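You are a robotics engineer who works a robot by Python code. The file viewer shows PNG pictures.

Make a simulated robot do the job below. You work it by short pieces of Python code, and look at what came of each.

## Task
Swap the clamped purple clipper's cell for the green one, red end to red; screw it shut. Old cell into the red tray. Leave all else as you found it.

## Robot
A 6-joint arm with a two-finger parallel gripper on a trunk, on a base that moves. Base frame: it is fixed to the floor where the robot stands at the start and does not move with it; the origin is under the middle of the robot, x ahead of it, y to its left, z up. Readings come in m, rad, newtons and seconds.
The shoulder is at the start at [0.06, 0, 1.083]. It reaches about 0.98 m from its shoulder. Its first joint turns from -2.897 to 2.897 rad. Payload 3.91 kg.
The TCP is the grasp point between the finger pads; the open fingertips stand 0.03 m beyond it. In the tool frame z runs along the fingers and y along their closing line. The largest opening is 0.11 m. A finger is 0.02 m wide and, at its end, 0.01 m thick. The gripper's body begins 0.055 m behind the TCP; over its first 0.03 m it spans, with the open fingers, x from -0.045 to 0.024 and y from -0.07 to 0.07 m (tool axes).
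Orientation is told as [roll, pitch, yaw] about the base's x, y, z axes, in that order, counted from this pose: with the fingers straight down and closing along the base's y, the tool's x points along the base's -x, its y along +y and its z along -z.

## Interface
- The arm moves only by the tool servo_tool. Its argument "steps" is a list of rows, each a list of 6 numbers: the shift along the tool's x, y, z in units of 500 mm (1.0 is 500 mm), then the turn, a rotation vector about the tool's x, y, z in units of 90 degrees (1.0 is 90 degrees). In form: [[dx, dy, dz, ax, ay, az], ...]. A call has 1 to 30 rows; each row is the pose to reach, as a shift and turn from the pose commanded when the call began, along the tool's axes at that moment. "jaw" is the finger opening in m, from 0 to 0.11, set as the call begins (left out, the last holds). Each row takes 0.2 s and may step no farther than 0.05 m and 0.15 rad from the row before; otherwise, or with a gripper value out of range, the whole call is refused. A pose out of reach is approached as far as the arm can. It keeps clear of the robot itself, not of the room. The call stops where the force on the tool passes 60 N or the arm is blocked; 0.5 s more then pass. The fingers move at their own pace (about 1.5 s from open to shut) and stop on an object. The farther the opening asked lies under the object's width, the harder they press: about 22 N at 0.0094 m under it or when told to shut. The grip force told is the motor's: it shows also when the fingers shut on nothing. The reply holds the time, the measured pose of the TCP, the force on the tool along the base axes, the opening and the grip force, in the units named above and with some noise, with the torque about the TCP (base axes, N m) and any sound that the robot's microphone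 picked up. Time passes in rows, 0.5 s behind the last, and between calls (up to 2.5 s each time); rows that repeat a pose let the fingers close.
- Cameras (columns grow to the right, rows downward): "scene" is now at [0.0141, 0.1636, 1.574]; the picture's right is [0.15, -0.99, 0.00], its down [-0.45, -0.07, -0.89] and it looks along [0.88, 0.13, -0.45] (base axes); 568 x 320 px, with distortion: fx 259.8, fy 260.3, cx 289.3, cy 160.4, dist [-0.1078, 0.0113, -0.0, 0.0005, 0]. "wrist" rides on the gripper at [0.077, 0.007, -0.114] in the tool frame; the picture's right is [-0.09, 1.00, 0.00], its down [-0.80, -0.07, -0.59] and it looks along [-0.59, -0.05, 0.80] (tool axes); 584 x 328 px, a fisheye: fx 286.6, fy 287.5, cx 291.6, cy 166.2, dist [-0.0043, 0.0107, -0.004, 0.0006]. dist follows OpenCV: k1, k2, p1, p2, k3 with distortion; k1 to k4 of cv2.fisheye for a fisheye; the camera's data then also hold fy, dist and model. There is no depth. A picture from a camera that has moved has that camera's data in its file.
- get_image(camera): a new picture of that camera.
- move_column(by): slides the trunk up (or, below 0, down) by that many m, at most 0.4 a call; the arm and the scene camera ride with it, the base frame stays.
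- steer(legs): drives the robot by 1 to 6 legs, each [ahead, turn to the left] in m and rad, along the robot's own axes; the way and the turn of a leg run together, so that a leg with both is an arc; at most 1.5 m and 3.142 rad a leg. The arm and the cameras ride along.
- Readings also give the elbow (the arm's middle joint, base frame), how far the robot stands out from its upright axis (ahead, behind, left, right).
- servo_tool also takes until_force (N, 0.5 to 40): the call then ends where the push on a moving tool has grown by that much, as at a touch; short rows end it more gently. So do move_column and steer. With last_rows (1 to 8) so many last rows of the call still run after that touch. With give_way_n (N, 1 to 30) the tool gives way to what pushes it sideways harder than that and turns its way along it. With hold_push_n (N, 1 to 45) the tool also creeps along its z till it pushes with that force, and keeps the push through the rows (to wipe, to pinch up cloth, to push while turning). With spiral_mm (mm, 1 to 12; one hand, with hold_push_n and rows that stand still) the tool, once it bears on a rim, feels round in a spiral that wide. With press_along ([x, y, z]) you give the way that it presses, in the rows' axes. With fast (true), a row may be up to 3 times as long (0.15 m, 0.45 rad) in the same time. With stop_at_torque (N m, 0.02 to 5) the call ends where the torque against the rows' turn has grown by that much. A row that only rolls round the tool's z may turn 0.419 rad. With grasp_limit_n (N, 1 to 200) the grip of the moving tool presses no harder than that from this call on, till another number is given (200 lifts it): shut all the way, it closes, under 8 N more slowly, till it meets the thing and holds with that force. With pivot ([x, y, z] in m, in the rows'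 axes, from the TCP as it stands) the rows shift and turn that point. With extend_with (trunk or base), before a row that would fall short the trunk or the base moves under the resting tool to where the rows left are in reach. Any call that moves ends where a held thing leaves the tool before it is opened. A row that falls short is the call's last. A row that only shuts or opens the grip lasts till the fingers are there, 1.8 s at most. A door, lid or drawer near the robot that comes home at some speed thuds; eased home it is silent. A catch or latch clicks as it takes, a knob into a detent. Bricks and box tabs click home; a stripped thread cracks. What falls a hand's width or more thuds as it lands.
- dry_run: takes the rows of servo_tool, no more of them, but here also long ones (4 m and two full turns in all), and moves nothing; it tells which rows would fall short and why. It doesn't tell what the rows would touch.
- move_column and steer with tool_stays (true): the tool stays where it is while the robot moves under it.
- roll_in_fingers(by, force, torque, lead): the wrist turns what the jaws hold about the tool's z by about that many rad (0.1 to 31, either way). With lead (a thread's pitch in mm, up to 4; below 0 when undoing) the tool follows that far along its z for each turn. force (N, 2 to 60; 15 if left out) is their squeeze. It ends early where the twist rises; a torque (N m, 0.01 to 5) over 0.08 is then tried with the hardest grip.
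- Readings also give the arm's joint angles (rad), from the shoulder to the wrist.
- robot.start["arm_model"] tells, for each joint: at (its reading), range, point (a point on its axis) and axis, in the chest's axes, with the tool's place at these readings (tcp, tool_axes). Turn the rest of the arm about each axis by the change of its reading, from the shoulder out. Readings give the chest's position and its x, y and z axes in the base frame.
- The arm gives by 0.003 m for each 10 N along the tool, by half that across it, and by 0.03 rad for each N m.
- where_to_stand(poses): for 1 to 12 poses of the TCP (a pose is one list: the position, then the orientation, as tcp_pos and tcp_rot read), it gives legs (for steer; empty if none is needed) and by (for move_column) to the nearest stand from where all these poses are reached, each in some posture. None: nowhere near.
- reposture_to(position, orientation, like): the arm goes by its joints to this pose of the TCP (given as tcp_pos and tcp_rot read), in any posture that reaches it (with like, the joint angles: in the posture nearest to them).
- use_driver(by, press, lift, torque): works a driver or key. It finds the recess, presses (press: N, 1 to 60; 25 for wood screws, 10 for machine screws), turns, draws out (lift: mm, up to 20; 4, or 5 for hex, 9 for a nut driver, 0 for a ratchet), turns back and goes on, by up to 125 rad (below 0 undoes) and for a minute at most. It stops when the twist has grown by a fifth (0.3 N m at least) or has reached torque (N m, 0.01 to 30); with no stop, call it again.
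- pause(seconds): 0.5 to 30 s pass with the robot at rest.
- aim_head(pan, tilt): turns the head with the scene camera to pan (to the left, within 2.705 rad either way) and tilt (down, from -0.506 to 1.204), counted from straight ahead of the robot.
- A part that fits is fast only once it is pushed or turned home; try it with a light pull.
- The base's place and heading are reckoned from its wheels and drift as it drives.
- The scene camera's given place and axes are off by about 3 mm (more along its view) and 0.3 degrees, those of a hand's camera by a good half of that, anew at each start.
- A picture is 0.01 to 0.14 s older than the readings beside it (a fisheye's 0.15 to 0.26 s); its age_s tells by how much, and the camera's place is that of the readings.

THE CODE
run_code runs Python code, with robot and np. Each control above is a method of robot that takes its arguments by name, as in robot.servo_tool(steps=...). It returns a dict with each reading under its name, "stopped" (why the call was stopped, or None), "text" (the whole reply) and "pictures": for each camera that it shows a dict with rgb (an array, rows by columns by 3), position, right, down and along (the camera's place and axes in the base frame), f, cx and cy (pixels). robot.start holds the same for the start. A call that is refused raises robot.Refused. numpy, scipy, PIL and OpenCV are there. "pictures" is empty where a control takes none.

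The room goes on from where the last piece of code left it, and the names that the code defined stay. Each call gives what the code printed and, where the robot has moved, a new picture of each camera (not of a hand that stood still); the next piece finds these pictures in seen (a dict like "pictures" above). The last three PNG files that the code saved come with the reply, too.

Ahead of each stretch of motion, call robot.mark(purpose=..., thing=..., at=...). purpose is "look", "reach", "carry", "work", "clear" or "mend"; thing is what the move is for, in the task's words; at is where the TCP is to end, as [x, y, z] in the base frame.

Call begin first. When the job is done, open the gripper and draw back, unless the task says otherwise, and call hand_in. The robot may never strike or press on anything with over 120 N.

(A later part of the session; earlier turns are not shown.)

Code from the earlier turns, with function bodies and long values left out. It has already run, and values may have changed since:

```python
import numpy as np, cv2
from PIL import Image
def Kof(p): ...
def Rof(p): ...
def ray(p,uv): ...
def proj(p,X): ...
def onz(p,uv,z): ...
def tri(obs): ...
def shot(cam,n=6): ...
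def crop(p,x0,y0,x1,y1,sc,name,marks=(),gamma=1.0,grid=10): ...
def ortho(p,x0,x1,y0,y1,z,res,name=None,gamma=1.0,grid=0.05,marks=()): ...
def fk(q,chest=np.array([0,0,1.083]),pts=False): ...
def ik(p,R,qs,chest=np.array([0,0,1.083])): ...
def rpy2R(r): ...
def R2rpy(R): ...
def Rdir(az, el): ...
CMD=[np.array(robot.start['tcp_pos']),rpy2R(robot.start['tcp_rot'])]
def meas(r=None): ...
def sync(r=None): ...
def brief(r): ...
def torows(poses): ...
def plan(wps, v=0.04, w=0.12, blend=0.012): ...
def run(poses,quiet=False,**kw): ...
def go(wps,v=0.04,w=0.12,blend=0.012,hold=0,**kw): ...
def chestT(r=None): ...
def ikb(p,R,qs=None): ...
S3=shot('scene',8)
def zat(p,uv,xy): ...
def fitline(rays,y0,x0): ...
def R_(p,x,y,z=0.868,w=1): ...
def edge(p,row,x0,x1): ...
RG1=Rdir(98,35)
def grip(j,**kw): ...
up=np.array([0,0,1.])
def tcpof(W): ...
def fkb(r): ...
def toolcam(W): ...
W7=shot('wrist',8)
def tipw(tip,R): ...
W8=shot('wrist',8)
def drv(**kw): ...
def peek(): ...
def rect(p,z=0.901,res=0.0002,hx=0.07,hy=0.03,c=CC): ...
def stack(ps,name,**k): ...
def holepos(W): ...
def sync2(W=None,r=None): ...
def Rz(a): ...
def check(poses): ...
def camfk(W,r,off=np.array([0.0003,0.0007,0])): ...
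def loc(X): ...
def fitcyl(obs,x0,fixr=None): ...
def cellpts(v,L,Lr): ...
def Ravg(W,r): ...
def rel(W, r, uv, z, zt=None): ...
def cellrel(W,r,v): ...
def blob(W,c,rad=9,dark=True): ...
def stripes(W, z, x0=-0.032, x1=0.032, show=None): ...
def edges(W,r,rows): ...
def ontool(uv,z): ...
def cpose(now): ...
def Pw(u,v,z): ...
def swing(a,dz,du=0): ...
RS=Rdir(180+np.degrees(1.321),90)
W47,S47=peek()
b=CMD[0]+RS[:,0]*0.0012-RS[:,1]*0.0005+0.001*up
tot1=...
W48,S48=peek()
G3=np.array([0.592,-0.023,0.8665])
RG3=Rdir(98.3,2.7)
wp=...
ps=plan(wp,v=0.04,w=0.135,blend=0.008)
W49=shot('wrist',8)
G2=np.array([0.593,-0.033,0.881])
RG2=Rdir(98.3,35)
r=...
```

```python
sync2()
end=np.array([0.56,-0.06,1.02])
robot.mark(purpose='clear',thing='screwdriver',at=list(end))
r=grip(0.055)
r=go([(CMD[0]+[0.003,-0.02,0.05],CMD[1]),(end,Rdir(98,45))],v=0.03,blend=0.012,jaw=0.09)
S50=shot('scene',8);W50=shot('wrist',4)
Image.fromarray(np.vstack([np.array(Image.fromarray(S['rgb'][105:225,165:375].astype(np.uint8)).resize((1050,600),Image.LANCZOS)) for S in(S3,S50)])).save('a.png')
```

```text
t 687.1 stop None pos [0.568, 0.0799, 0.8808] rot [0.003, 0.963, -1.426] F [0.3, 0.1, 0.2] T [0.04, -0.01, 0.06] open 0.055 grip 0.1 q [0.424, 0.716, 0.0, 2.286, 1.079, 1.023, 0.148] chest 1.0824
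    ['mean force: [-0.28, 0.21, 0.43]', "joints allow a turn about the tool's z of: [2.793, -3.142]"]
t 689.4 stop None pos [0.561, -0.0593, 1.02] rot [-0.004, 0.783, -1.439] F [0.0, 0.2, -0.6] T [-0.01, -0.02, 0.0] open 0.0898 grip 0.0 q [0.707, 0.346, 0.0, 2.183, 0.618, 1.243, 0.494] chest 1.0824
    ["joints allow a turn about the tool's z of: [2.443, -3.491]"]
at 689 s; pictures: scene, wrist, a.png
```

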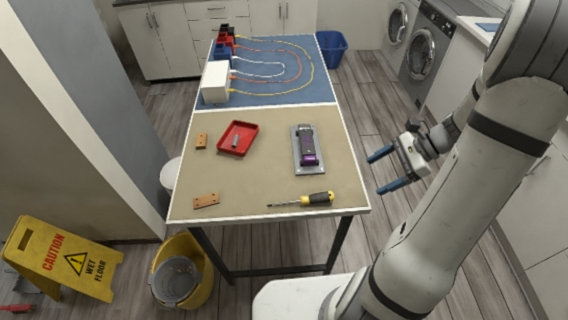

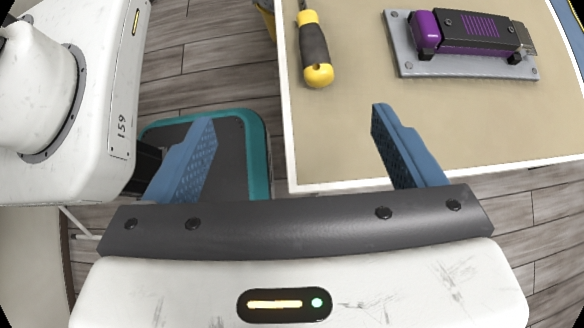

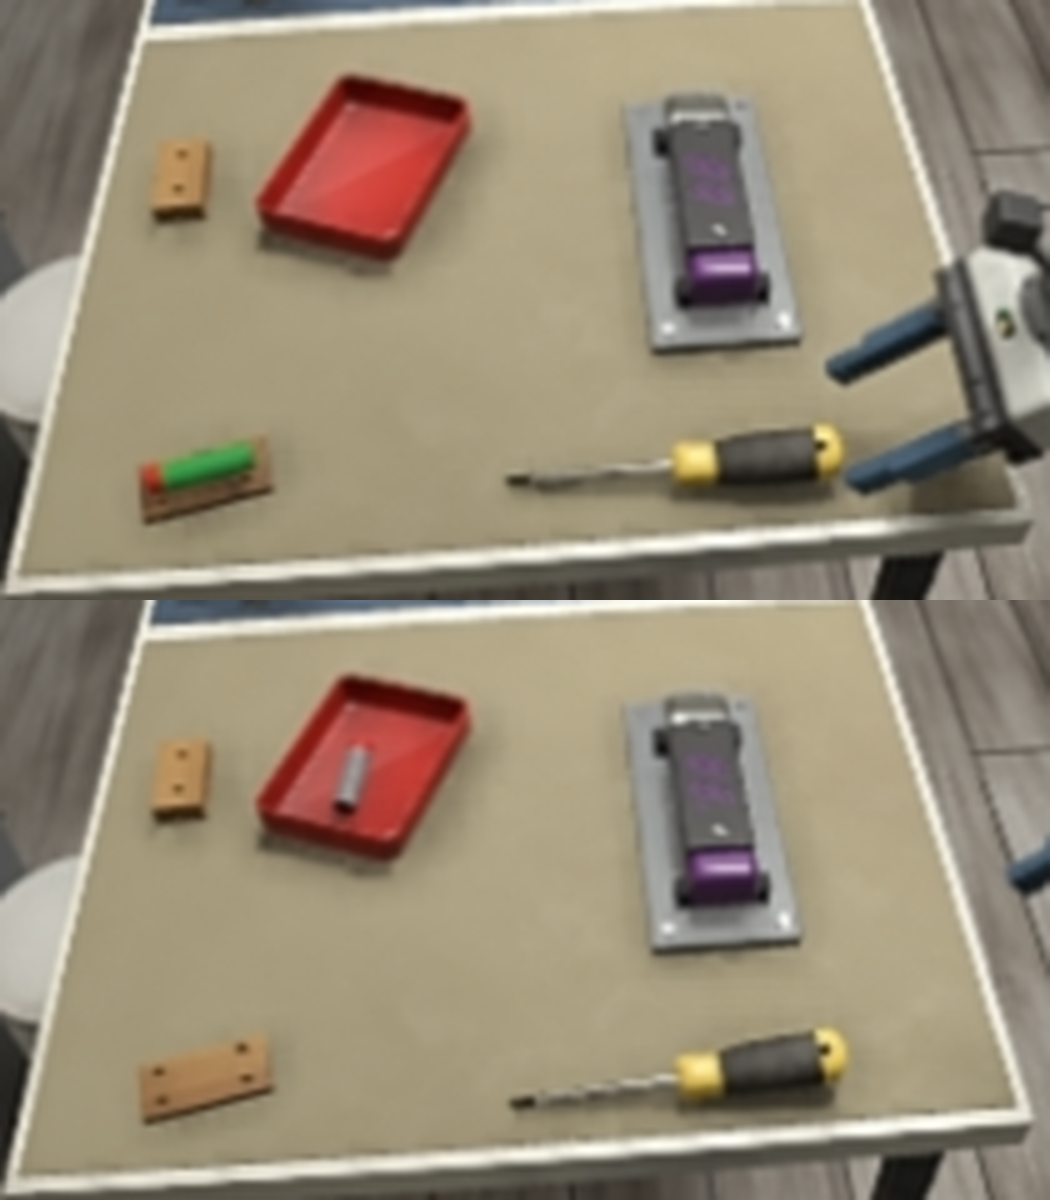

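Request:
hand_in()

```text
Handed in.
```

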